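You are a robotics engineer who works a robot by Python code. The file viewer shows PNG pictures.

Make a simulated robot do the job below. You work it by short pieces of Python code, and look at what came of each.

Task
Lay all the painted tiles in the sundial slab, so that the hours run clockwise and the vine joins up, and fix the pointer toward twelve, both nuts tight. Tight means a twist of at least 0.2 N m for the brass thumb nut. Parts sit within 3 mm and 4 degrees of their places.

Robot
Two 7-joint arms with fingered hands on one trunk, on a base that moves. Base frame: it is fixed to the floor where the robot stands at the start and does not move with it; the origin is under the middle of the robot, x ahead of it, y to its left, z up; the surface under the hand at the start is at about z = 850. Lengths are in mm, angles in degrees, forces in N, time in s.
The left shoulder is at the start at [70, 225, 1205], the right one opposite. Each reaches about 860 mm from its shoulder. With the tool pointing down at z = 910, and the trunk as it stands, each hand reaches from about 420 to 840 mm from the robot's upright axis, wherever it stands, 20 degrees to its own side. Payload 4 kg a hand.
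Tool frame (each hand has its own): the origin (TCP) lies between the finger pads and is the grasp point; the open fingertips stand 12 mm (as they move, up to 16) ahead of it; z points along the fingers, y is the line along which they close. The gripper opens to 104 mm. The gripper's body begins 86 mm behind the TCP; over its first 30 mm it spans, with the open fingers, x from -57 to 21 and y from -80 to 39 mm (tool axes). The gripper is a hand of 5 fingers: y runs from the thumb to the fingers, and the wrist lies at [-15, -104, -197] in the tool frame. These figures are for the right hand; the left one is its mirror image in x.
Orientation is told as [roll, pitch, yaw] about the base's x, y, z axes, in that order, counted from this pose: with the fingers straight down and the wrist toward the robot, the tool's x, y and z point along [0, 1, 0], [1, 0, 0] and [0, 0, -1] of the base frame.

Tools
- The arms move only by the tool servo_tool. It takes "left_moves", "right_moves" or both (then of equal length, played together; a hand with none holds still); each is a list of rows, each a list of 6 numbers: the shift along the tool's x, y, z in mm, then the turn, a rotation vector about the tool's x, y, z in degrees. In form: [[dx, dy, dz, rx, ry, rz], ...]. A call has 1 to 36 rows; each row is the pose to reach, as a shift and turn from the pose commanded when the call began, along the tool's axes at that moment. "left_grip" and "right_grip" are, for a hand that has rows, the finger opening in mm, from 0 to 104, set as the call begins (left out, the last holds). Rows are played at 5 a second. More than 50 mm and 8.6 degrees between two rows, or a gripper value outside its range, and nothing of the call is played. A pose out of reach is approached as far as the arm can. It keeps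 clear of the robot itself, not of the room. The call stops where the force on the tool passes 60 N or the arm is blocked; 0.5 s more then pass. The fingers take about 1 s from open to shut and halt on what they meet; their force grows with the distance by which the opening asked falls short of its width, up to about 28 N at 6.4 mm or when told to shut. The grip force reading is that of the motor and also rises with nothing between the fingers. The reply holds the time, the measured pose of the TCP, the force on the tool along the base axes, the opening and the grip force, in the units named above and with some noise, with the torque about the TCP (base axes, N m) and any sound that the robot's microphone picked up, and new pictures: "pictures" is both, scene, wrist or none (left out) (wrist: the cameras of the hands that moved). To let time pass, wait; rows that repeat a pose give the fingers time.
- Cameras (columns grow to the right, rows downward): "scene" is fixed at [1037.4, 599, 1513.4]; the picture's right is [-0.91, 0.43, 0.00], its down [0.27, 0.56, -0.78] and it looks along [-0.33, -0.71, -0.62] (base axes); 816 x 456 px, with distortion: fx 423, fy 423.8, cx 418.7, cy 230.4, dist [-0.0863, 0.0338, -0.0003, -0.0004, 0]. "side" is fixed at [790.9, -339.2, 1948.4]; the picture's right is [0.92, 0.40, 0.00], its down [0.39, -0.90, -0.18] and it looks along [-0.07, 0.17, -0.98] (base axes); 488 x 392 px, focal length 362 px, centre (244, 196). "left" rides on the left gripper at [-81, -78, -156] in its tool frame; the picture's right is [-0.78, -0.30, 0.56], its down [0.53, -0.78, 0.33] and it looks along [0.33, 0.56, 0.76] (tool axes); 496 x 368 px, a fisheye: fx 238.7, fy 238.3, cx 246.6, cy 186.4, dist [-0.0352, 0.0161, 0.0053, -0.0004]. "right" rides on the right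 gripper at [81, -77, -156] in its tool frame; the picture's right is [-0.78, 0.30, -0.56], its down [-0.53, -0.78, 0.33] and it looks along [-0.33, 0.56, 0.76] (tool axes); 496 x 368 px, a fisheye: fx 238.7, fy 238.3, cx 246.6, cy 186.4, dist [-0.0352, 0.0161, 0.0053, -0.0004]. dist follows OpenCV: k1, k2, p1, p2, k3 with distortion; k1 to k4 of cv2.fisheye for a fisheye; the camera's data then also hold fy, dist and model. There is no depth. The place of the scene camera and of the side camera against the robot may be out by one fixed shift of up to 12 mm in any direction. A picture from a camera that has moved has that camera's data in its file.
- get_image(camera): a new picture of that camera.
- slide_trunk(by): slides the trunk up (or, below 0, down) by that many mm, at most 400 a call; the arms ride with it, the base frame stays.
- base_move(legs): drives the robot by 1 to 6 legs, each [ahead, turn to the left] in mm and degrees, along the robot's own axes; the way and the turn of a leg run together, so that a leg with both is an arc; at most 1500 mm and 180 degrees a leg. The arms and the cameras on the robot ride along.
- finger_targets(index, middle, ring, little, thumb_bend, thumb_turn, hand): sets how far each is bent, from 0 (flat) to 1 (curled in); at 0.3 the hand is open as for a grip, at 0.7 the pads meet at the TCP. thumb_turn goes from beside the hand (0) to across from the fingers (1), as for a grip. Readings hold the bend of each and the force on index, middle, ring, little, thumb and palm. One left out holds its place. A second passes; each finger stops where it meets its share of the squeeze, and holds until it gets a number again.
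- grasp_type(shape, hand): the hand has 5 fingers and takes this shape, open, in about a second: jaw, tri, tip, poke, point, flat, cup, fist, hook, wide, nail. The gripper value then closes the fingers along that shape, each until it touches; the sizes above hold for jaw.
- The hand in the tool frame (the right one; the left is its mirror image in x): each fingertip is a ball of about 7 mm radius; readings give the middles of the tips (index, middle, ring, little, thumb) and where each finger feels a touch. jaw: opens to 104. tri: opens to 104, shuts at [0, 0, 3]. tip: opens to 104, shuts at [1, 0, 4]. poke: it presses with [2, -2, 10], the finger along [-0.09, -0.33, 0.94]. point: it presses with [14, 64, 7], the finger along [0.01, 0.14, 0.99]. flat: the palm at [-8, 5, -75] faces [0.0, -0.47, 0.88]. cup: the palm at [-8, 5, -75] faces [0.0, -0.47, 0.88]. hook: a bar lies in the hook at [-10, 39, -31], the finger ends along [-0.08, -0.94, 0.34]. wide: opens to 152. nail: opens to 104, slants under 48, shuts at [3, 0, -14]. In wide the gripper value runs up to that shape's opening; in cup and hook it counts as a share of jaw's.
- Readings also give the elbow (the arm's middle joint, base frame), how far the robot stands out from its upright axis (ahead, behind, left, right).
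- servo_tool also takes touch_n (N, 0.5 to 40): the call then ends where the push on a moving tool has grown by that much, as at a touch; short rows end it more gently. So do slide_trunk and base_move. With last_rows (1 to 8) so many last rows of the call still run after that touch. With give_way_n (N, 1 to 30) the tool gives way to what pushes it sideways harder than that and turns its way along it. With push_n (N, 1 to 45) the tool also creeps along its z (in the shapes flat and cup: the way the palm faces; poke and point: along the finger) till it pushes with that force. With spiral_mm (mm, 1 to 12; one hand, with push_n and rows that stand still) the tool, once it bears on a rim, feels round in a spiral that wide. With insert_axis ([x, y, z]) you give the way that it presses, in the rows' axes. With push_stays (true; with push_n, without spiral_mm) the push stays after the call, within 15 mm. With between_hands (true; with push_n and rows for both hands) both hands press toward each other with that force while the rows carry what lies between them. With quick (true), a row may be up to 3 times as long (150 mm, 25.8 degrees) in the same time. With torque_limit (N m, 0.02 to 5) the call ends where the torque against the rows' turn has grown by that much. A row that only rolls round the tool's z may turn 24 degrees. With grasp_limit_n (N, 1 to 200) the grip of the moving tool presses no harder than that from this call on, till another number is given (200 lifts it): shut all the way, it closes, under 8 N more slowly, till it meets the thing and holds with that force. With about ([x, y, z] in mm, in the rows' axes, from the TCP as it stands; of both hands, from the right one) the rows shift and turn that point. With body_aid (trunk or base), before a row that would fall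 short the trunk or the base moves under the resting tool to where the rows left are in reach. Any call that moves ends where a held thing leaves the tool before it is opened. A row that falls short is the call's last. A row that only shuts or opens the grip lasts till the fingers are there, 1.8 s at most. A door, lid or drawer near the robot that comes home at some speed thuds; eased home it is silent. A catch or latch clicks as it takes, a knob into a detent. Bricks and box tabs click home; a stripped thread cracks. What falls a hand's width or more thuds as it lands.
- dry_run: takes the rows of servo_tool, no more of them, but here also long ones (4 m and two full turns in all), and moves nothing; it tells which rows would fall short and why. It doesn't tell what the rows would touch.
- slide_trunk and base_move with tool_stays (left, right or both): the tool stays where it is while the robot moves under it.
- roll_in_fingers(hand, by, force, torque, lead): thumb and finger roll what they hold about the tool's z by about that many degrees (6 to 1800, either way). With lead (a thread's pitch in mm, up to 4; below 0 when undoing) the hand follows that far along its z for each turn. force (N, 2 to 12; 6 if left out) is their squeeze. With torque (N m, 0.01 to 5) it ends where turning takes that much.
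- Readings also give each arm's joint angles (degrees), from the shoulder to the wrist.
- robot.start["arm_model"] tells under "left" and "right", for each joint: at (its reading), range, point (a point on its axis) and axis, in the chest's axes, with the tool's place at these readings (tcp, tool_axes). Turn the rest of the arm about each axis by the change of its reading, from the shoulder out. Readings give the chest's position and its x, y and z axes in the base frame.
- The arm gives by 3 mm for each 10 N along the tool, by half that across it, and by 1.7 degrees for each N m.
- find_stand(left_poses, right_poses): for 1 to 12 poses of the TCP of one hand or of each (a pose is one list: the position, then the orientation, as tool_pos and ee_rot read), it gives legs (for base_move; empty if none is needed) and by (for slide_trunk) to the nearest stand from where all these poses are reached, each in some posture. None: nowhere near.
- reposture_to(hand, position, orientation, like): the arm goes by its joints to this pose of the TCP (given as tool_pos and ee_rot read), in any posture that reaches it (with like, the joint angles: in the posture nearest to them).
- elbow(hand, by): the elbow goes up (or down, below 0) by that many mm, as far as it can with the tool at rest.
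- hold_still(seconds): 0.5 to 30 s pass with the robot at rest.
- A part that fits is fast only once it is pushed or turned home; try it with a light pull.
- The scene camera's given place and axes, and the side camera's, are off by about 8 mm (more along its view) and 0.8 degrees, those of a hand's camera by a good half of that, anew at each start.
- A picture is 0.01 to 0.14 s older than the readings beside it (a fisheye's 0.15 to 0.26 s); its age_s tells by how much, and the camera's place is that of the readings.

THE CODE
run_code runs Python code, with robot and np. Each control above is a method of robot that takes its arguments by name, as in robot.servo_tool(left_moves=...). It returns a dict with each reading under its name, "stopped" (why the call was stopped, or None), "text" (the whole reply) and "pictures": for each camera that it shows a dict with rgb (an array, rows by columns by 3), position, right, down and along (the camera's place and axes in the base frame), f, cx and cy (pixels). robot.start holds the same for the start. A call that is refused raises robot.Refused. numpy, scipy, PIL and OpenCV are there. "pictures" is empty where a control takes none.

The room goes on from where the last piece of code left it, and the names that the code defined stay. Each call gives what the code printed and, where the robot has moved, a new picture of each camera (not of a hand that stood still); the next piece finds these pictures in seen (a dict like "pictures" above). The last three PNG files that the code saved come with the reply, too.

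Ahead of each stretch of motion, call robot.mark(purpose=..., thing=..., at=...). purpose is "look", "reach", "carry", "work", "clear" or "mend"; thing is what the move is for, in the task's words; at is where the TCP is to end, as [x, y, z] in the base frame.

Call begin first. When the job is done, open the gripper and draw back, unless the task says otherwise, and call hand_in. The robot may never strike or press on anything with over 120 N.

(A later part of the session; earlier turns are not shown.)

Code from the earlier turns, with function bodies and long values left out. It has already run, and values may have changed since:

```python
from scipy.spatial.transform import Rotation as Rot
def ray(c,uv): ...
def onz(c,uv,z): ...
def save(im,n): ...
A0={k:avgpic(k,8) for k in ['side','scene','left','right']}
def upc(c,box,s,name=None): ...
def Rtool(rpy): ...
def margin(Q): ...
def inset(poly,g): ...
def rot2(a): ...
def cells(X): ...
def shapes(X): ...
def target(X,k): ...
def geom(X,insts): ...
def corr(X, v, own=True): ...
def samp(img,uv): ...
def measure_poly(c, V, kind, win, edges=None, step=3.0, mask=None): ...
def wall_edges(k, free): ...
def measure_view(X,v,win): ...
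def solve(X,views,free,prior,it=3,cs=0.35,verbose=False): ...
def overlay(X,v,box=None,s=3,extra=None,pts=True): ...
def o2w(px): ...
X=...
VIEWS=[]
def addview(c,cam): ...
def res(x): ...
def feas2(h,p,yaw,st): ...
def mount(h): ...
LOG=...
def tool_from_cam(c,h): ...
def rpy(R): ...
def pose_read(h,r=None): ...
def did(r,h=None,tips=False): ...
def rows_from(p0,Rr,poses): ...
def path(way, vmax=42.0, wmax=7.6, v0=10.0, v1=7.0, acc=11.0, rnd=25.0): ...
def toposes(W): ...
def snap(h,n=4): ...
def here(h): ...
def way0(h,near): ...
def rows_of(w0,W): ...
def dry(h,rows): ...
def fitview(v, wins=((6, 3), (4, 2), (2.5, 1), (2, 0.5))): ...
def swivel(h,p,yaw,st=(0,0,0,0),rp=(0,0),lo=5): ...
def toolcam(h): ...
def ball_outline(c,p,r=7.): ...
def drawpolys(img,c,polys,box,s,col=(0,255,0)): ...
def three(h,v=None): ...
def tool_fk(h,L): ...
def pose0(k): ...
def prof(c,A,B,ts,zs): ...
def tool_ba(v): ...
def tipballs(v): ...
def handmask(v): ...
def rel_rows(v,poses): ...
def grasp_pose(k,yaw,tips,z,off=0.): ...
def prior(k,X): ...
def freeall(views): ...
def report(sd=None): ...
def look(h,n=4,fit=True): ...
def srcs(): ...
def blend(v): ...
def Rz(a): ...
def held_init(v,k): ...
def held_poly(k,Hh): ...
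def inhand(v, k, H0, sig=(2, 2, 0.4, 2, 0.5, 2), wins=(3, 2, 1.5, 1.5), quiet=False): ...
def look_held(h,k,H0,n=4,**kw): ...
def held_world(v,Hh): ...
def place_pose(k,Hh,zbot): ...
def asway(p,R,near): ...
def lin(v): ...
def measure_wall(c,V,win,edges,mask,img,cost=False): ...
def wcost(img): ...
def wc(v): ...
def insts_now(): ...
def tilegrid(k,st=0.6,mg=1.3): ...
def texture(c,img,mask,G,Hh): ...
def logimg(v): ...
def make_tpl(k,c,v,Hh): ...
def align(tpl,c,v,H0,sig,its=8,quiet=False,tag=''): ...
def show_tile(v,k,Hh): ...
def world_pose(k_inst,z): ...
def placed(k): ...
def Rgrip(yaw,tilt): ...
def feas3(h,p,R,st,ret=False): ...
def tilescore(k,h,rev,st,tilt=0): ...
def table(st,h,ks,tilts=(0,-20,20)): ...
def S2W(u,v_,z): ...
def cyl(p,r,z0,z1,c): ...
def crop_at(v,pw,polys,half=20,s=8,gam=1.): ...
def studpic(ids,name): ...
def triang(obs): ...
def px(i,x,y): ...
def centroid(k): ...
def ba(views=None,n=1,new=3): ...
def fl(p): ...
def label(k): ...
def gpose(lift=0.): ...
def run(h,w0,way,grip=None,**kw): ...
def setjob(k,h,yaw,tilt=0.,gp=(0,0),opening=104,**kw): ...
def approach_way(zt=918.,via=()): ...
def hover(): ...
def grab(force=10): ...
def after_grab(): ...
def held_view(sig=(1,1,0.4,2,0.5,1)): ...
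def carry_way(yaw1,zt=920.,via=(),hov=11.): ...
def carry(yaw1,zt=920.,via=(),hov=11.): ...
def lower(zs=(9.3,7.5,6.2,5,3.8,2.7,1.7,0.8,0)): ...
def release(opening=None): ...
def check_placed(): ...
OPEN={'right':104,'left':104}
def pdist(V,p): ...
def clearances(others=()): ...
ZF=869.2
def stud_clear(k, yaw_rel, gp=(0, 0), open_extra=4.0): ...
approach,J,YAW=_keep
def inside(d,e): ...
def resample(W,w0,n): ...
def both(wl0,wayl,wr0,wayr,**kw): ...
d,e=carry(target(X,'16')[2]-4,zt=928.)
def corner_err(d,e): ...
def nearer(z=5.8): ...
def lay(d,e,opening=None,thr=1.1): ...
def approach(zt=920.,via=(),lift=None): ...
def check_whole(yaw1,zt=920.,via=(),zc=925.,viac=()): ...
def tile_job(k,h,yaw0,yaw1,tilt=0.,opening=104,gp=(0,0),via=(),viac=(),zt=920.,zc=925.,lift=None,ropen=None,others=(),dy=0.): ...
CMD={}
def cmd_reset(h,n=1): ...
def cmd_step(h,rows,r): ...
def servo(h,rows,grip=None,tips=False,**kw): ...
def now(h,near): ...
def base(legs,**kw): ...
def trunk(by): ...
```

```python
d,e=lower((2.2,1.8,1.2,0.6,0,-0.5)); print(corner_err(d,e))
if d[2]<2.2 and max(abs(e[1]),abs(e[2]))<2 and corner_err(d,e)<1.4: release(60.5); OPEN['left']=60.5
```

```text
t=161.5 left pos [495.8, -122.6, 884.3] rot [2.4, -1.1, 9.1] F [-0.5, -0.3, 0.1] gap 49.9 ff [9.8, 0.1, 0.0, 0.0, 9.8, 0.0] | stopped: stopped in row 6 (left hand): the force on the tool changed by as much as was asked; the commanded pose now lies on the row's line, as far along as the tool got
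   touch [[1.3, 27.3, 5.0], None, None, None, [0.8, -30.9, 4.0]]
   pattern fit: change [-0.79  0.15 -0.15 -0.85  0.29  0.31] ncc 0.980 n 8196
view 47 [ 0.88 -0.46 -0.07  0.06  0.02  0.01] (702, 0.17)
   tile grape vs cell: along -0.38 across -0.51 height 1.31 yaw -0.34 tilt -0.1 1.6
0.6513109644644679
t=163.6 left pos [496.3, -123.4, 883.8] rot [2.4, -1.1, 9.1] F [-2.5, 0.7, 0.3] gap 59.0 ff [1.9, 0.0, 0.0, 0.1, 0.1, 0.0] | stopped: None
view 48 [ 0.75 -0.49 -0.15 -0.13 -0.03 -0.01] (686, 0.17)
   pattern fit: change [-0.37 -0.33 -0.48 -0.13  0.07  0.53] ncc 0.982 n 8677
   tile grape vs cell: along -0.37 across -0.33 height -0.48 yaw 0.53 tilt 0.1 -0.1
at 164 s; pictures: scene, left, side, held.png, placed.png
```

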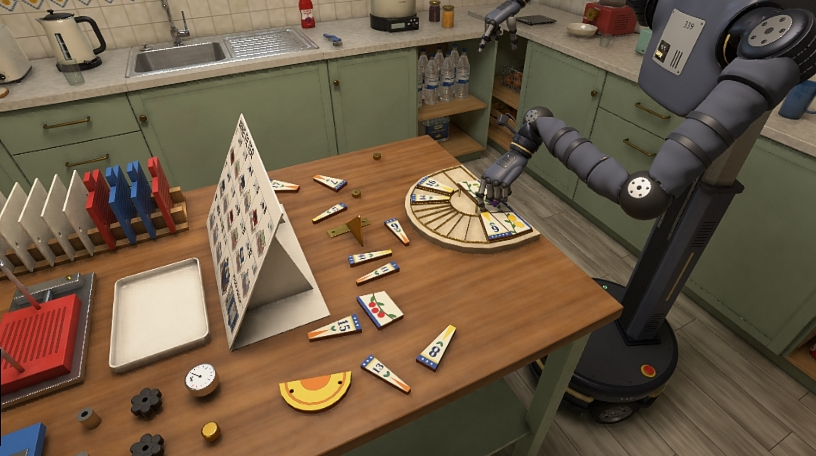

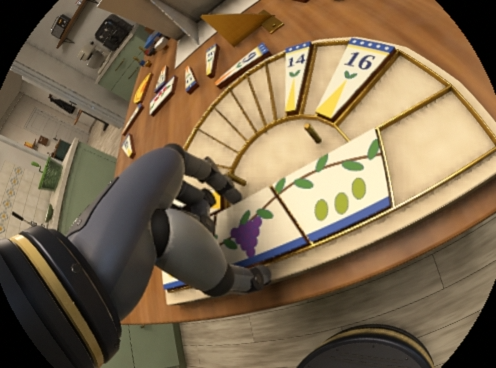

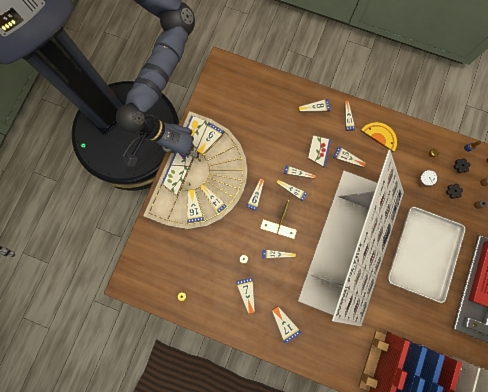

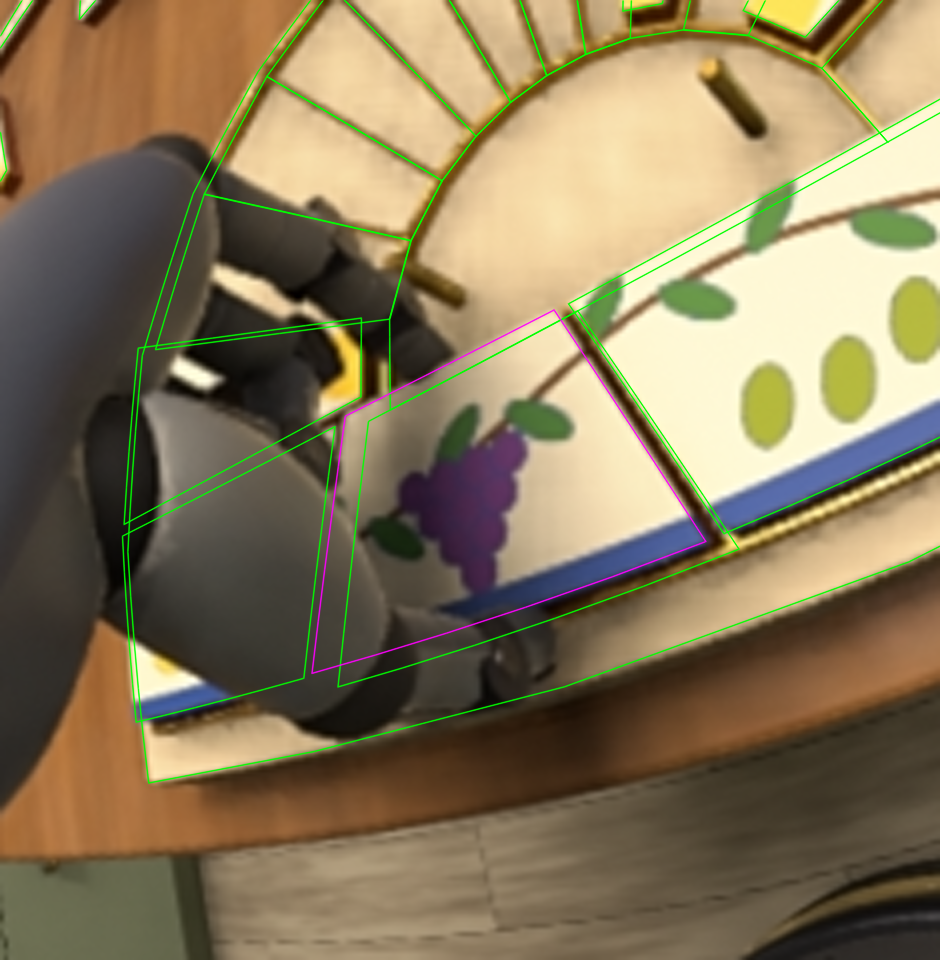

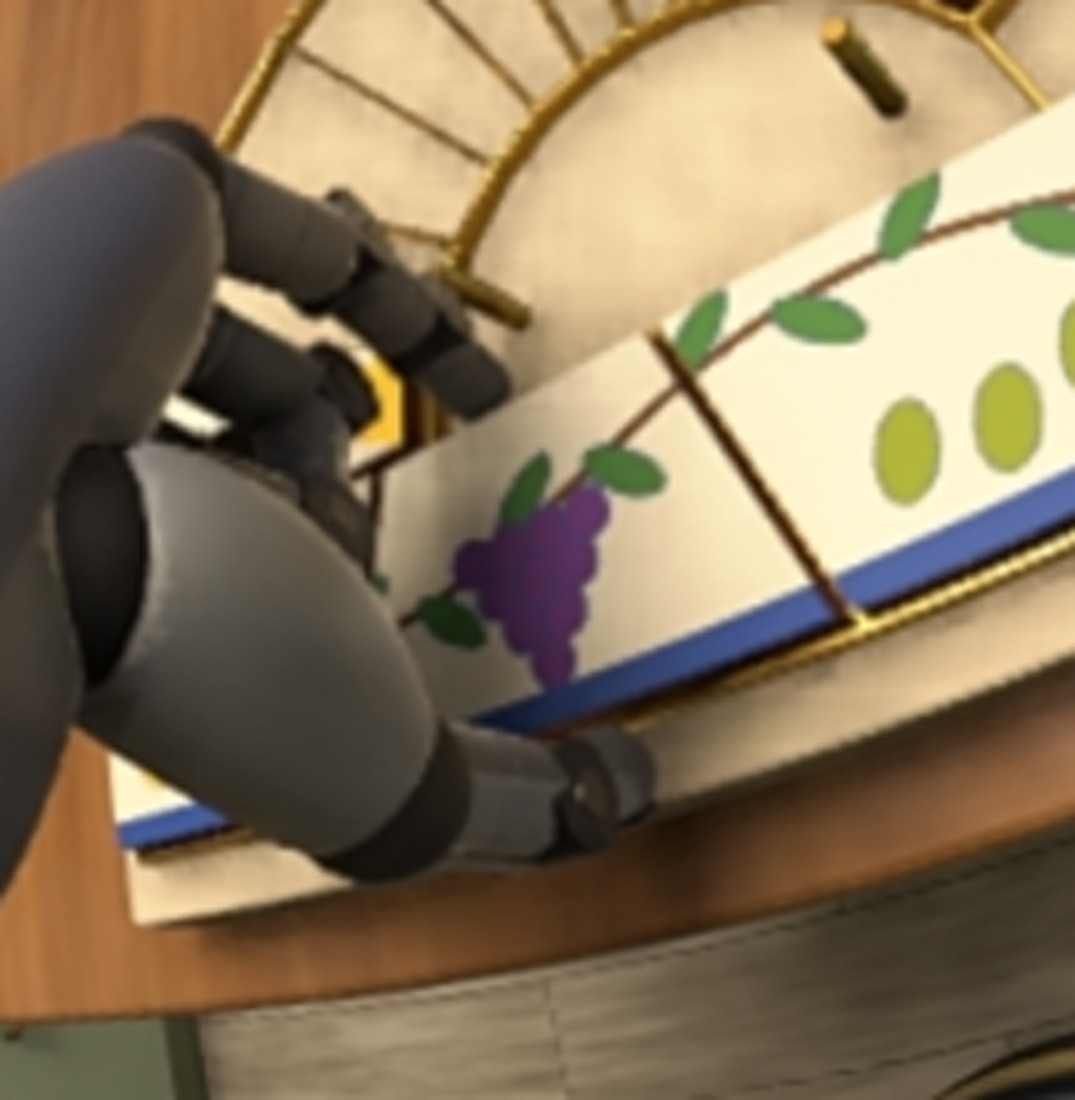

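```python
def top_corner(d,e):
    S=shapes(X)[J['k']][0]; return (d[2]-S[:,0]*np.radians(e[1])+S[:,1]*np.radians(e[2])).max()
def lay(d,e,opening=None,thr=2.4):
    print('   worst corner %.2f'%corner_err(d,e))
    if corner_err(d,e)>thr:
        d,e=nearer(); d,e=lower((4.8,3.6,2.5,1.5,0.6,-0.2,-0.9))
    else: d,e=lower()
    print('   worst corner %.2f highest %.2f'%(corner_err(d,e),top_corner(d,e)))
    if top_corner(d,e)>3.5 and corner_err(d,e)>0.8 and corner_err(d,e)<3 and d[2]<5.5:
        z=d[2]; d,e=lower([z+0.6,z+0.3]+list(np.arange(z-0.6,-1,-0.9))); print('   again: worst corner %.2f highest %.2f'%(corner_err(d,e),top_corner(d,e)))
    if top_corner(d,e)<3.5 and corner_err(d,e)<1.8:
        d,e=release(opening); OPEN[J['h']]=opening or J['opening']; return True
    print('NOT RELEASED'); return False
tile_job('8','left',pose0('8')[2],44.,lift=26)
```

```text
t=167.7 left pos [495.8, -124.8, 908.3] rot [2.3, -1.1, 9.0] F [-0.1, 0.4, -0.3] gap 61.4 ff [0.2, 0.0, 0.0, 0.1, 0.0, 0.0] | stopped: None
t=171.5 left pos [804.3, 184.6, 880.5] rot [-0.2, -0.1, 31.8] F [-0.5, -0.7, -0.5] gap 97.0 ff [0.0, 0.0, 0.0, 0.1, 0.0, 0.0] | stopped: None
   rows 16 q [50.5, 33.6, -45.3, 46.5, 19.4, -63.2, 67.6] elbow [425.6, 254.1, 1137.9]
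view 49 [-0.65 -0.62 -0.65 -0.17  0.2   0.12] (337, 0.16)
   hover: tile [803.19 184.18  32.04] moved [ 0.05 -0.01 -0.  ] good edge pts 77 of 77 to go [ 0.15 -0.48 18.75]
   tips [ 0.  57.8  2.4] [ -0.1 -60.4   1.6] clearance index/thumb {'8': (np.float64(3.1), np.float64(4.4))} ball z 859.6 860.4
t=175.7 left pos [802.9, 183.3, 862.5] rot [0.3, -0.1, 32.3] F [-0.5, 0.0, -0.3] gap 97.0 ff [0.1, 0.1, 0.0, 0.0, 0.0, 0.0] | stopped: None
t=177.3 left pos [803.1, 183.2, 862.7] rot [0.2, -0.1, 32.3] F [0.3, 0.2, 0.2] gap 90.5 ff [10.5, 0.0, 0.0, 0.0, 9.9, 0.0] | stopped: None
   tips [0.6, 51.2, 4.1] [0.1, -57.4, 2.2] touch [[0.1, 46.6, 2.3], None, None, None, [-0.1, -50.2, 0.1]]
view 50 [ 0.12 -0.45  0.08 -0.    0.04  0.08] (273, 0.12)
   pattern fit: change [-2.89 -0.06 -0.55 -0.13 -0.13 -0.06] ncc 0.983 n 5712
   in hand [ 0.93 -2.58  3.93]
t=181.4 left pos [609.2, -86.4, 893.9] rot [0.2, 0.2, 44.1] F [0.7, -0.4, -0.2] gap 91.3 ff [10.5, 0.1, 0.0, 0.1, 9.7, 0.0] | stopped: None
   rows 14 q [45.4, 10.4, -54.7, 71.0, 5.5, -105.6, 104.4] elbow [388.6, 129.9, 1081.0]
   pattern fit: change [ 0.16 -0.44 -0.17 -0.23 -0.21  0.43] ncc 0.965 n 5743
view 51 [-0.72  0.22  0.59 -0.02  0.06  0.07] (735, 0.14)
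   tile 8 vs cell: along -1.49 across -0.50 height 10.41 yaw 0.24 tilt -0.2 -0.2
   worst corner 1.52
t=186.3 left pos [609.3, -83.8, 883.6] rot [0.2, 0.3, 44.1] F [0.0, -0.4, 1.3] gap 91.6 ff [9.8, 0.0, 0.1, 0.0, 9.7, 0.1] | stopped: stopped in row 9 (left hand): the force on the tool changed by as much as was asked; the commanded pose now lies on the row's line, as far along as the tool got
   touch [[0.0, 47.2, 2.8], None, None, None, [-0.3, -50.4, 3.5]]
   pattern fit: change [ 0.21 -0.26 -0.18 -0.14 -0.15  0.42] ncc 0.964 n 5742
view 52 [-0.06 -0.45 -0.05 -0.01  0.04  0.05] (734, 0.13)
   tile 8 vs cell: along 0.43 across 0.45 height 0.79 yaw 0.26 tilt -0.1 -0.1
   worst corner 0.61 highest 0.89
t=192.3 left pos [609.3, -83.9, 883.4] rot [0.2, 0.2, 44.1] F [0.6, 0.4, 1.1] gap 96.7 ff [0.0, 0.1, 0.1, 0.1, 0.0, 0.0] | stopped: None
view 53 [-0.12 -0.24  0.07  0.01  0.05  0.05] (735, 0.13)
   pattern fit: change [ 0.55  0.52  0.38 -0.16  0.29  0.22] ncc 0.983 n 5911
   tile 8 vs cell: along 0.55 across 0.52 height 0.38 yaw 0.22 tilt 0.3 -0.2
at 193 s; pictures: scene, left, side, hover.png, held.png, placed.png
```

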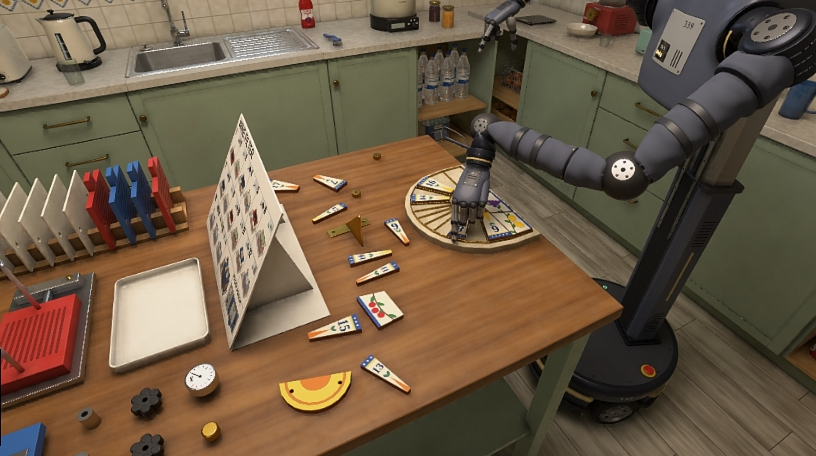

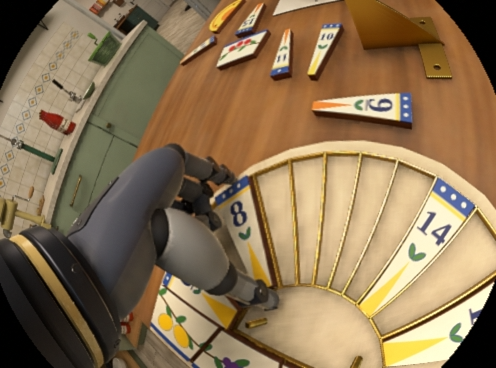

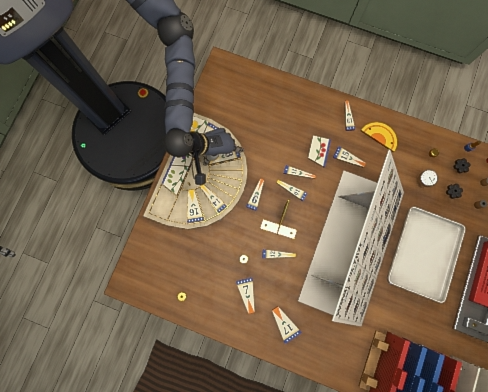

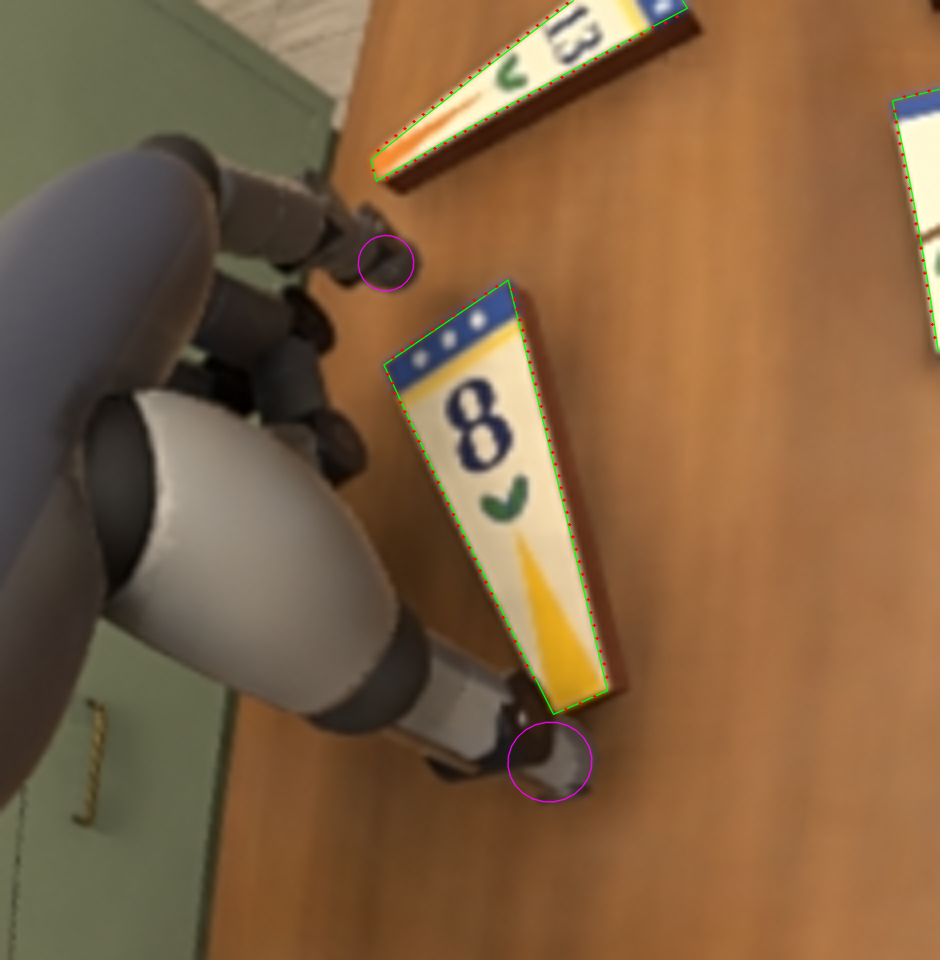

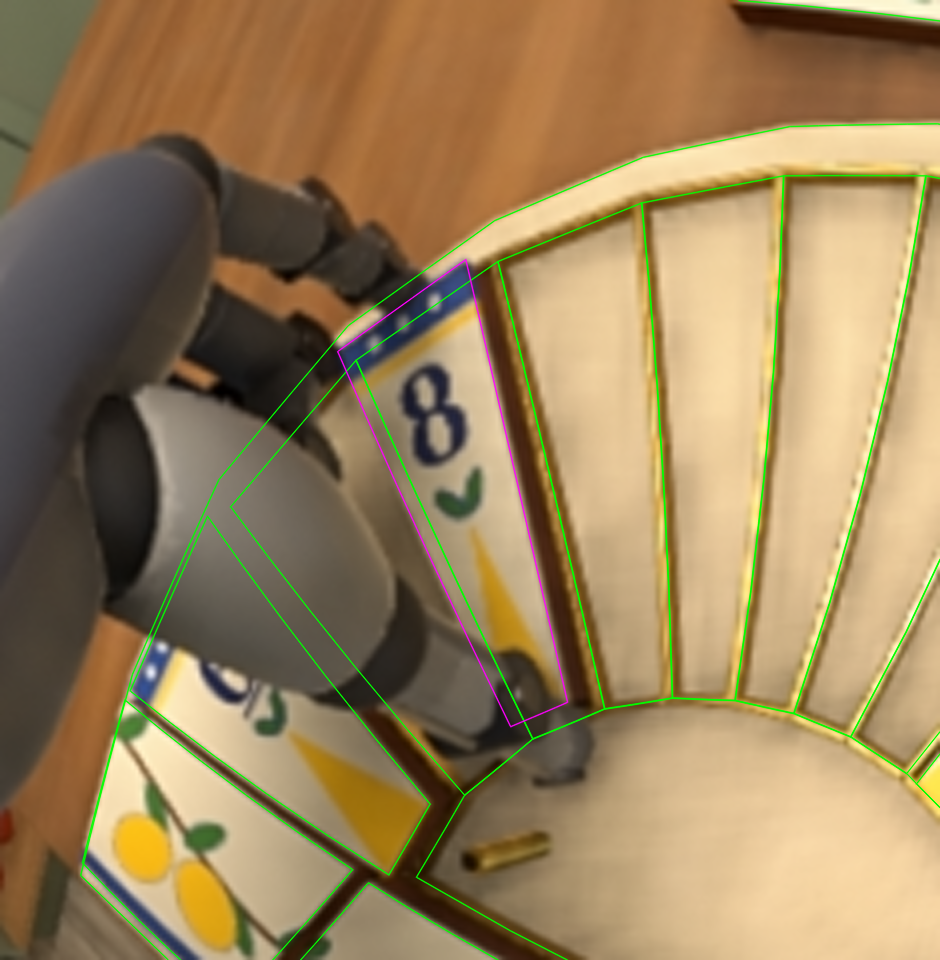

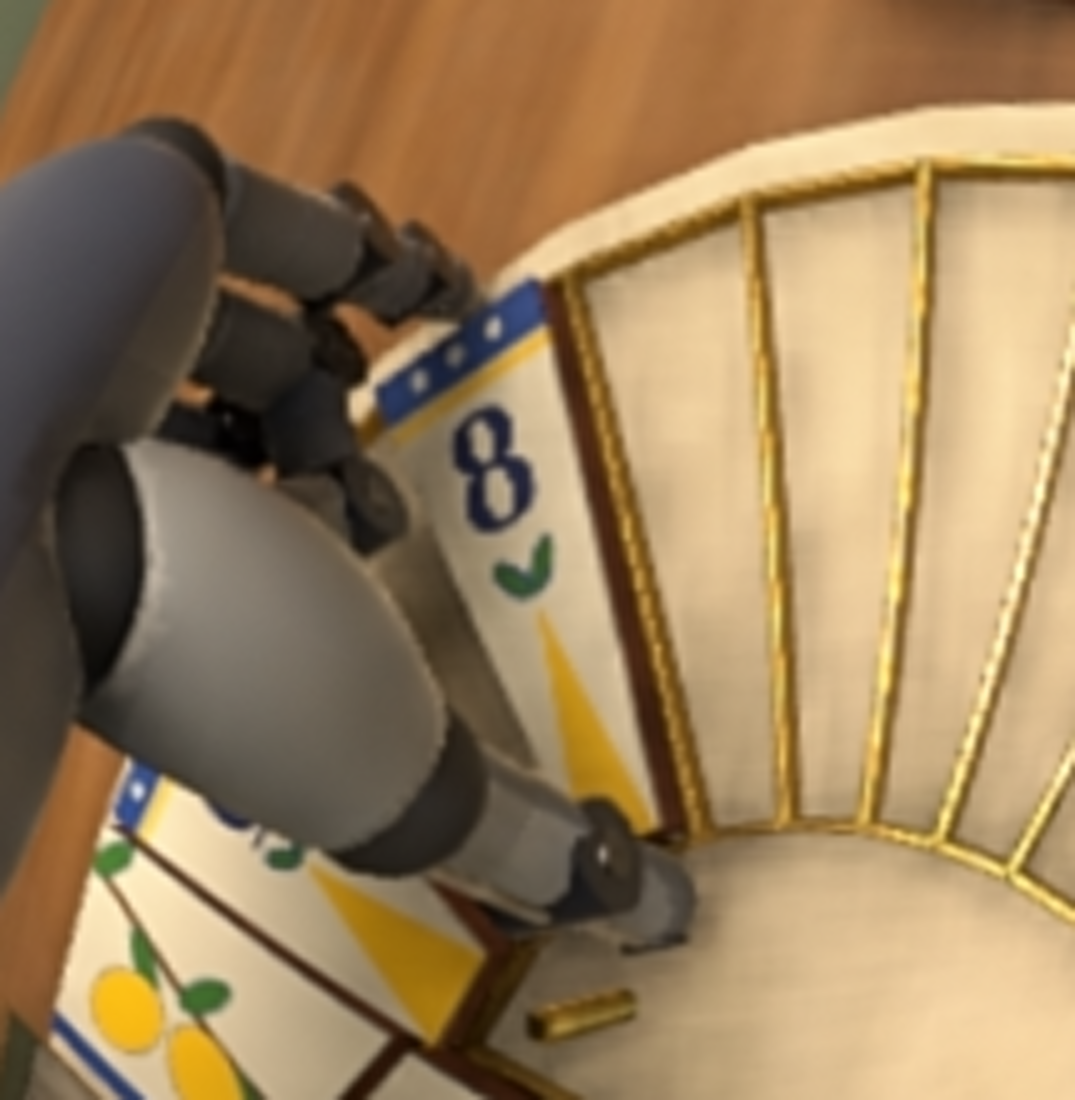

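```python
c=snap('right',3); c['cam']='right'; cr=corr(X,c,False); upc(c,(0,90,250,260),5,'a.png')
cs=corr(X,VIEWS[3])
def tri2(obs):
    A=np.zeros((3,3)); b=np.zeros(3)
    for cc,uv in obs: d=ray(cc,uv)[0]; M=np.eye(3)-np.outer(d,d); A+=M; b+=M@cc['position']
    return np.linalg.solve(A,b)
for z in (150,180,210): print(z,onz(cs,[(380+597/4,270+648/4),(380+582/4,270+600/4),(380+495/4,270+430/4)],z).round().tolist())
im=drawpolys(c,cr,[np.array([[x,-520,z],[x,170,z]]) for x,z in ((505,180),)]+[np.array([[460,-520,0],[460,-580,0]])],(0,90,250,260),5); save(im,'a.png')
for st in [(219,-89,-22,100),(200,-81,-22,100)]: table(st,'left',['9','10','11','cherry','13','15','12'])
```

```text
150 [[438.0, 171.0, 150.0], [425.0, 132.0, 150.0], [403.0, -33.0, 150.0]]
180 [[451.0, 181.0, 180.0], [439.0, 142.0, 180.0], [417.0, -19.0, 180.0]]
210 [[465.0, 190.0, 210.0], [452.0, 153.0, 210.0], [431.0, -6.0, 210.0]]
(219, -89, -22, 100) l 9:11(-87>29 t0) 10:16(-6>17 t0) 11:35(8>-172 t0) cherry:29(9>-177 t0) 13:20(-61>-13 t0) 15:21(-2>-219 t20) 12:24(20>-183 t-20)
(200, -81, -22, 100) l 9:14(-87>29 t0) 10:19(-6>17 t0) 11:37(8>-172 t0) cherry:28(9>-177 t0) 13:23(-61>-13 t0) 15:17(-2>-219 t20) 12:25(20>-183 t-20)
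at 196 s; pictures: a.png
```

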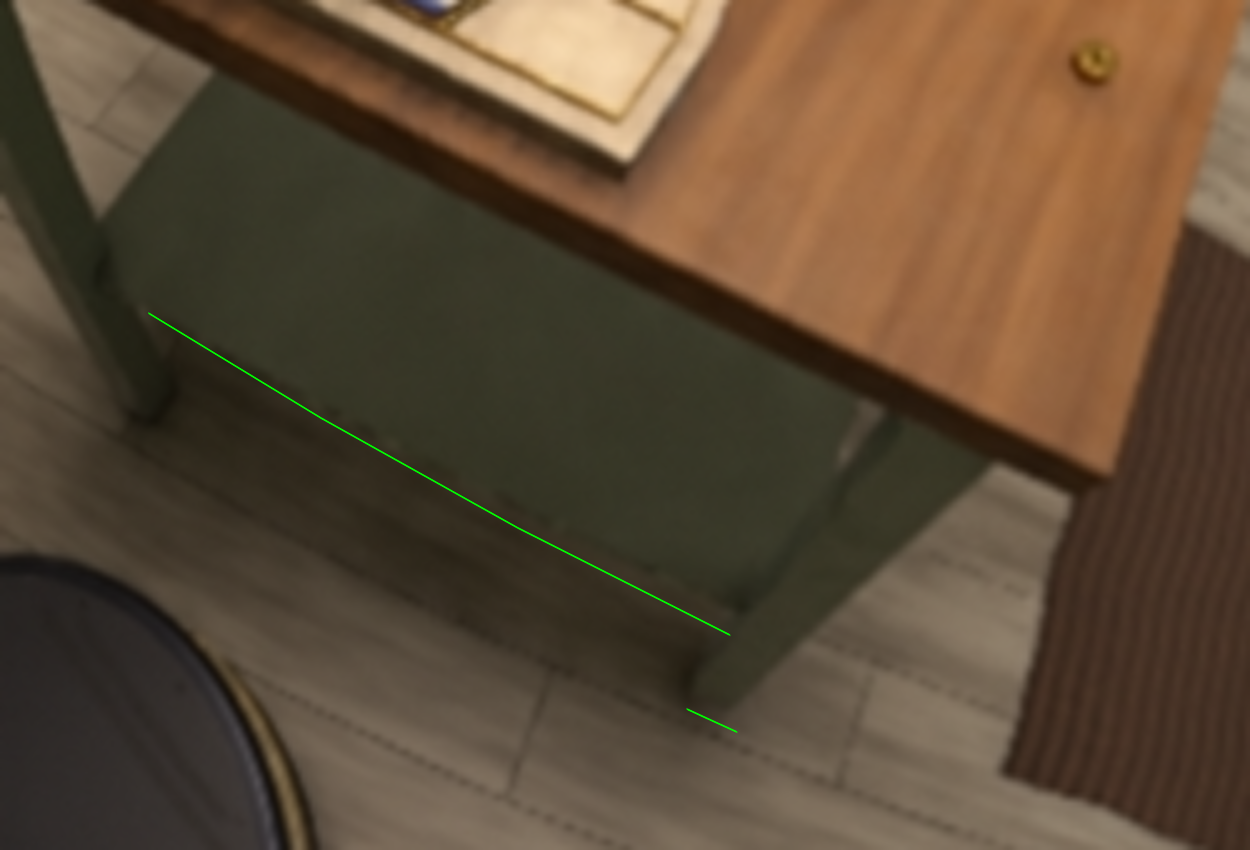

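```python
for z in (120,160,200,240,280,320):
    print(z,'scene',onz(cs,[(380+495/4-.5,270+430/4-.5),(380+590/4-.5,270+570/4-.5)],z)[:,:2].round().tolist(),'right',onz(cr,[(135/5,90+300/5),(400/5,90+440/5),(730/5,90+600/5)],z)[:,:2].round().tolist())
print('leg feet',onz(cr,[(150/5,90+422/5),(700/5,90+705/5),(725/5,90+712/5)],0).round())
g=(np.clip(c['rgb'],0,255)/255)**0.5*255; upc(g,(0,90,250,260),5,'a.png'); g=(np.clip(A0['scene']['rgb'],0,255)/255)**0.6*255; upc(g,(460,330,660,456),6,'b.png')
```

```text
120 scene [[389.0, -49.0], [390.0, 101.0]] right [[526.0, 223.0], [543.0, -131.0], [555.0, -515.0]]
160 scene [[408.0, -31.0], [409.0, 115.0]] right [[514.0, 200.0], [530.0, -142.0], [542.0, -512.0]]
200 scene [[427.0, -12.0], [428.0, 129.0]] right [[502.0, 178.0], [518.0, -152.0], [529.0, -509.0]]
240 scene [[445.0, 6.0], [446.0, 143.0]] right [[490.0, 155.0], [506.0, -162.0], [516.0, -506.0]]
280 scene [[464.0, 24.0], [465.0, 157.0]] right [[479.0, 132.0], [493.0, -173.0], [504.0, -504.0]]
320 scene [[483.0, 43.0], [484.0, 171.0]] right [[467.0, 110.0], [481.0, -183.0], [491.0, -501.0]]
leg feet [[ 452.  183.    0.]
 [ 469. -535.    0.]
 [ 474. -564.    0.]]
at 196 s; pictures: a.png, b.png
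```

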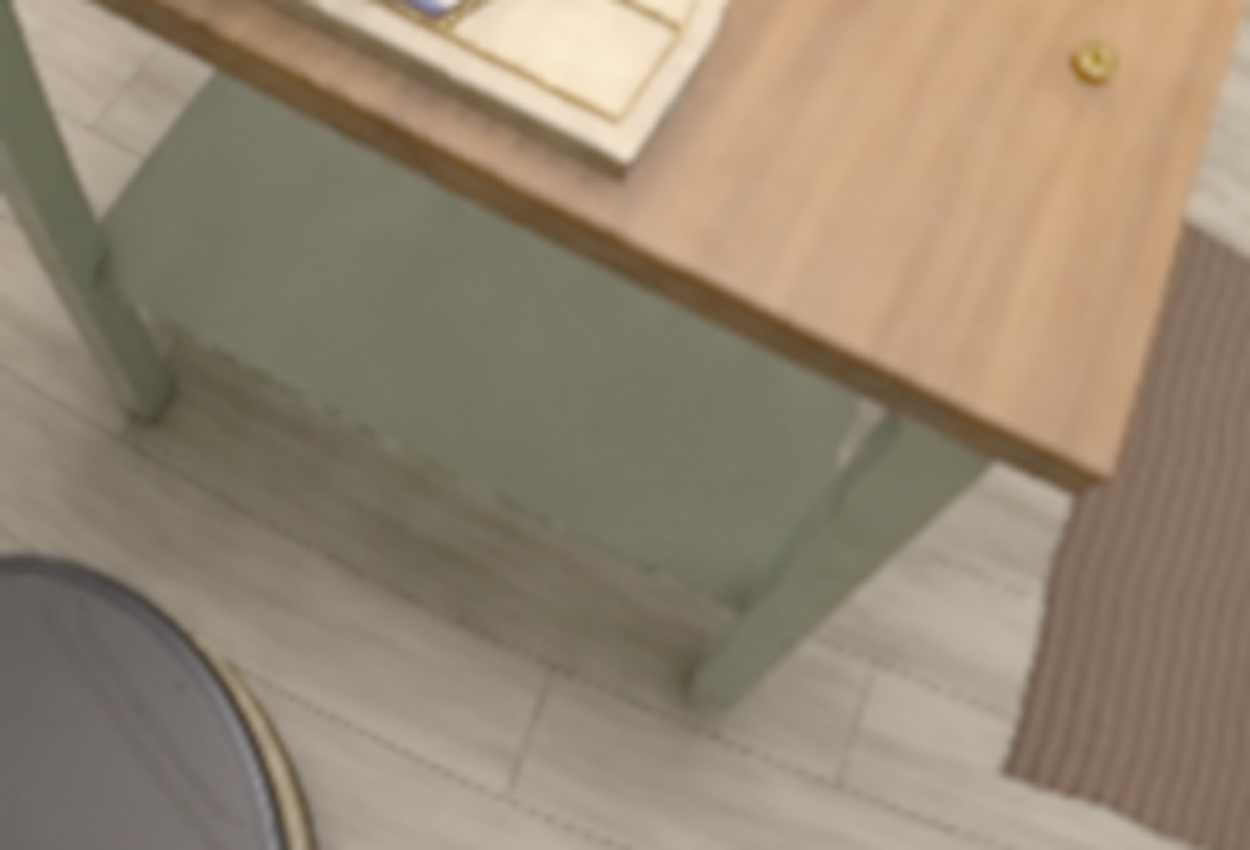

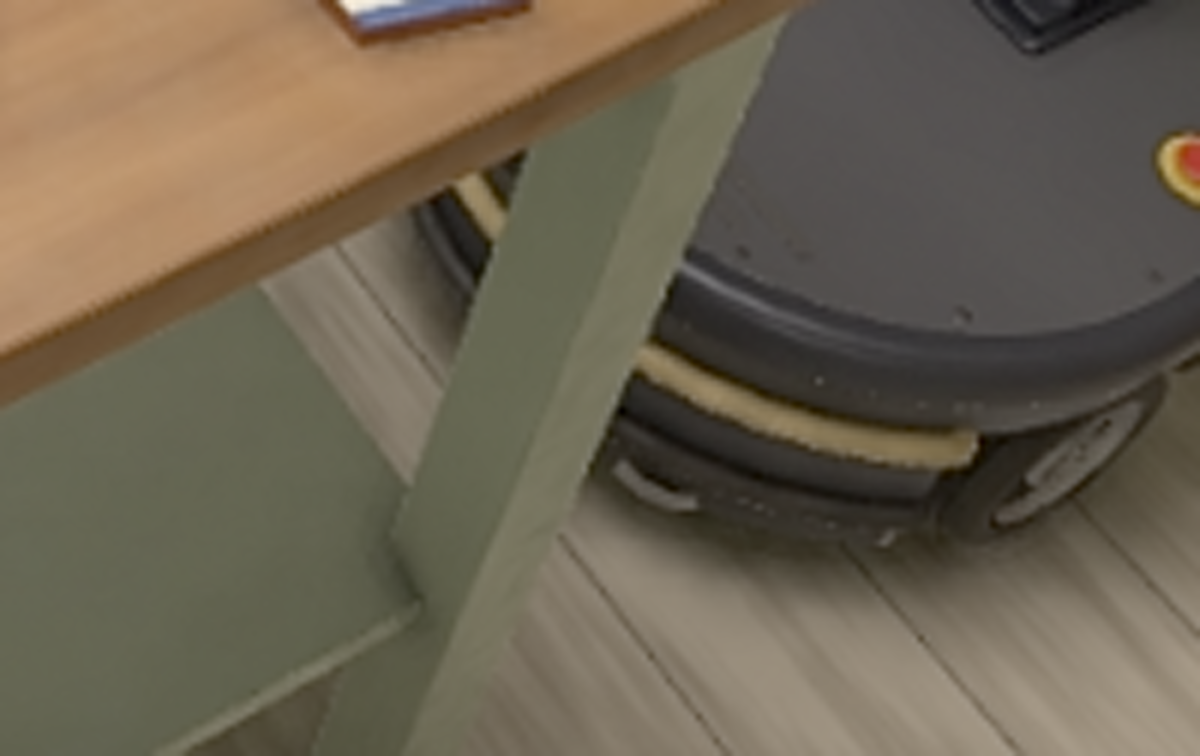

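```python
for st in [(188,-76,-22,100),(188,-76,-30,100),(188,-76,-30,50),(188,-76,-38,50),(188,-76,-45,100)]: table(st,'left',['9','10','11','cherry','13','15','12','7','17'])
for hd in (5,12,20,30):
    for tr in (20,60,100): table((188,-76,hd,tr),'right',['7','17','12','15'])
a=pose0('sun'); 
for st in [(188,-76,55,50),(188,-76,65,50),(188,-76,75,50),(188,-76,65,100),(188,-76,75,100)]: print(st,[round(feas3('right',(a[0],a[1],860),Rgrip(a[2],t),st)) for t in (0,-10,-20)])
a=pose0('17'); b=target(X,'17')
for hd in (-20,-10,0,10,20,30,45): print(hd,[[round(feas3('right',(a[0],a[1],860),Rgrip(a[2],t),(188,-76,hd,tr))) for t in (0,-20,20)] for tr in (50,100)],[[round(feas3('right',(b[0],b[1],900),Rgrip(b[2],t),(188,-76,hd,tr))) for t in (0,-20,20)] for tr in (50,100)])
```

```text
(188, -76, -22, 100) l 9:15(-87>29 t0) 10:20(-6>17 t0) 11:37(8>-172 t0) cherry:27(9>-177 t0) 13:26(-61>-13 t0) 15:14(-2>-219 t20) 12:21(20>-183 t-20)
(188, -76, -30, 100) l 9:10(-87>29 t0) 10:20(-6>17 t0) 11:35(8>-172 t0) cherry:31(9>-177 t0) 13:20(-61>-13 t0) 15:24(-2>-219 t0) 12:27(20>-183 t-20)
(188, -76, -30, 50) l 9:9(-87>29 t0) 10:16(-6>17 t0) 11:31(8>-172 t0) cherry:26(9>-177 t0) 13:15(-61>-13 t0) 15:25(-2>-219 t0) 12:32(20>-183 t0)
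(188, -76, -38, 50) l 9:15(-267>-150 t-20) 10:18(-186>-162 t0) 11:26(8>-172 t0) cherry:21(9>-177 t0) 13:12(-241>-193 t0) 15:28(-2>-219 t0) 12:36(20>-183 t0) 7:25(-53>-118 t-20)
(188, -76, -45, 100) l 9:17(-267>-150 t-20) 10:19(-186>-162 t0) 11:27(8>-172 t0) cherry:23(9>-177 t0) 13:12(-241>-193 t0) 15:31(-2>-219 t0) 12:36(20>-183 t0) 7:14(-53>-118 t0)
(188, -76, 5, 20) r 12:27(20>176 t0)
(188, -76, 5, 60) r 12:27(20>176 t0)
(188, -76, 5, 100) r 17:8(-34>-77 t20) 12:29(20>176 t0)
(188, -76, 12, 20) r 7:20(-53>241 t0) 12:30(20>176 t0)
(188, -76, 12, 60) r 7:21(-53>241 t0) 17:3(-34>-77 t0) 12:32(20>176 t0)
(188, -76, 12, 100) r 7:20(-53>241 t0) 17:4(-34>-77 t0) 12:33(20>176 t0)
(188, -76, 20, 20) r 7:23(-53>241 t0) 12:29(20>176 t0) 15:28(-2>140 t20)
(188, -76, 20, 60) r 7:22(-53>241 t0) 12:31(20>176 t0) 15:26(-2>140 t20)
(188, -76, 20, 100) r 7:22(-53>241 t0) 17:6(-34>-77 t0) 12:34(20>176 t0)
(188, -76, 30, 20) r 7:25(-53>241 t0) 12:27(20>176 t0) 15:25(-2>140 t0)
(188, -76, 30, 60) r 7:24(-53>241 t0) 12:30(20>176 t0) 15:28(-2>140 t0)
(188, -76, 30, 100) r 7:24(-53>241 t0) 12:33(20>176 t0) 15:23(-2>140 t0)
(188, -76, 55, 50) [-99, -99, 25]
(188, -76, 65, 50) [-99, 22, 42]
(188, -76, 75, 50) [-99, 34, 49]
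(188, -76, 65, 100) [-99, -99, 29]
(188, -76, 75, 100) [-99, 16, 39]
-20 [[-99, -99, -99], [-99, -99, -99]] [[8, 2, 2], [11, 5, 3]]
-10 [[-99, -99, -99], [-99, -99, -99]] [[3, 18, 12], [5, 16, 10]]
0 [[-99, -99, 19], [-99, -99, -99]] [[-1, 12, 9], [1, 13, 12]]
10 [[34, -99, 43], [14, -99, 30]] [[2, 8, 3], [3, 9, 9]]
20 [[49, 34, 54], [39, 13, 44]] [[4, 4, -3], [7, 6, 5]]
30 [[58, 47, 60], [49, 37, 52]] [[-2, 1, -7], [6, 5, 2]]
45 [[54, 56, 57], [55, 47, 54]] [[-8, 2, -10], [0, 7, -1]]
at 196 s; pictures: none, as the robot has not moved
```

```python
w0=now('left',44)
robot.mark(purpose='reach',thing='hour tile 10',at=fl(np.r_[pose0('10')[:2],862]))
run('left',w0,[np.r_[w0[:2],940,w0[3:]],[635,55,985,0,0,-2]],rnd=40); YAW['left']=-2
base([[199,-4]])
tile_job('10','left',pose0('10')[2],17.,zt=930.,zc=935.,viac=[(740,-95,935,0.5)])
```

```text
t=198.5 left pos [636.4, 55.7, 984.9] rot [0.1, -0.2, -1.9] F [0.0, 0.4, 0.0] gap 96.7 ff [0.1, 0.0, 0.0, 0.0, 0.0, 0.0] | stopped: None
   rows 12 q [40.7, 49.1, -47.4, 106.3, 28.4, -81.7, 63.0] elbow [383.8, 343.9, 1145.5]
t=200.8 left pos [818.8, -69.8, 986.9] rot [0.1, -0.3, -5.8] F [-0.1, 0.9, 0.0] gap 96.7 ff [0.1, 0.0, 0.0, 0.0, 0.0, 0.1] | stopped: None
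t=200.8 right pos [390.6, -628.0, 1128.3] rot [0.3, 0.1, -11.1] F [-0.7, 0.3, 0.2] gap 90.4 ff [0.0, 0.1, 0.0, 0.0, 0.0, 0.0] | stopped: None
   base [182.5, -79.3, -25.9] [633.0, 270.0, 545.0, 621.0] [180.0, -81.7, 1308.1]
t=203.2 left pos [837.6, -91.7, 880.9] rot [0.1, -0.1, -6.8] F [-0.5, 0.0, -0.1] gap 96.7 ff [0.1, 0.0, 0.0, 0.1, 0.1, 0.0] | stopped: None
   rows 7 q [35.8, 40.7, -51.2, 90.3, 19.5, -68.1, 62.8] elbow [578.0, 202.9, 1103.1]
view 54 [-0.69  0.1  -0.01 -0.13  0.14  0.03] (321, 0.19)
   hover: tile [835.84 -91.85  -7.02] moved [-0.04 -0.03 -0.03] good edge pts 73 of 73 to go [-0.97 -0.9  18.49]
   tips [-0.1 56.8  2.8] [ -0.4 -60.4   1.3] clearance index/thumb {'10': (np.float64(1.9), np.float64(4.2))} ball z 859.3 860.8
t=207.3 left pos [836.3, -91.5, 864.0] rot [0.1, -0.2, -6.8] F [1.1, -0.2, 0.5] gap 96.7 ff [0.0, 0.1, 0.0, 0.1, 0.0, 0.1] | stopped: None
t=208.9 left pos [835.8, -91.3, 864.4] rot [0.1, -0.2, -6.8] F [-2.1, 0.4, 1.4] gap 92.9 ff [10.1, 0.0, 0.1, 0.0, 11.1, 0.1] | stopped: None
   tips [0.0, 53.7, 4.1] [-0.3, -54.4, 1.2] touch [[0.0, 48.7, 0.4], None, None, None, [0.1, -48.9, 1.2]]
view 55 [-0.18  0.02  0.9  -0.07  0.17  0.07] (253, 0.2)
   pattern fit: change [-1.09 -0.1   0.23  0.13  0.13  0.05] ncc 0.985 n 3684
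   in hand [-0.46 -0.6   3.72]
t=212.5 left pos [633.8, -130.2, 890.4] rot [0.0, -0.4, 18.3] F [-0.5, -0.9, -0.2] gap 94.2 ff [9.8, 0.1, 0.0, 0.1, 10.2, 0.0] | stopped: None
   rows 12 q [24.8, 28.2, -59.8, 115.7, -1.6, -111.3, 98.6] elbow [525.9, 159.3, 1042.0]
   pattern fit: change [-0.01 -0.95 -0.1  -0.58  0.01  1.18] ncc 0.977 n 3726
view 56 [-0.54  0.05  0.42 -0.01  0.05 -0.  ] (740, 0.16)
   tile 10 vs cell: along -1.24 across -1.67 height 7.26 yaw 1.14 tilt -0.1 -0.5
   worst corner 2.73
t=215.6 left pos [635.8, -126.8, 890.2] rot [0.4, -0.8, 17.2] F [0.4, -0.1, -0.3] gap 91.6 ff [10.0, 0.0, 0.0, 0.0, 10.1, 0.0] | stopped: None
   pattern fit: change [ 0.08 -0.41  0.02 -0.24 -0.17 -0.22] ncc 0.982 n 3667
view 57 [-0.04  0.01  0.07 -0.08 -0.    0.02] (722, 0.14)
   tile 10 vs cell: along 1.24 across 1.03 height 7.31 yaw -1.25 tilt -0.6 0.2
t=220.3 left pos [635.3, -129.2, 884.8] rot [0.3, 0.0, 18.2] F [-0.6, -0.1, 0.8] gap 94.5 ff [9.2, 0.1, 0.0, 0.1, 9.9, 0.1] | stopped: stopped in row 7 (left hand): the force on the tool changed by as much as was asked; the commanded pose now lies on the row's line, as far along as the tool got
   touch [[0.0, 48.3, 1.8], None, None, None, [0.0, -49.0, 1.8]]
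   pattern fit: change [-0.31 -0.22 -0.09 -0.53  0.06  0.43] ncc 0.982 n 3715
view 58 [ 0.3   0.31  0.72 -0.01 -0.    0.  ] (731, 0.15)
   tile 10 vs cell: along -0.02 across -0.57 height 0.94 yaw 0.40 tilt 0.4 -0.1
   worst corner 0.90 highest 1.32
t=226.3 left pos [635.5, -129.2, 884.6] rot [0.3, 0.0, 18.2] F [-0.5, 0.5, 0.5] gap 98.2 ff [0.1, 0.0, 0.1, 0.0, 0.1, 0.0] | stopped: None
view 59 [ 0.27  0.36  0.65 -0.01 -0.    0.  ] (731, 0.15)
   pattern fit: change [ 0.33 -0.33  0.25  0.27  0.25  0.11] ncc 0.985 n 3884
   tile 10 vs cell: along 0.33 across -0.33 height 0.25 yaw 0.11 tilt 0.2 0.3
at 227 s; pictures: scene, right, left, side, hover.png, held.png, placed.png
```

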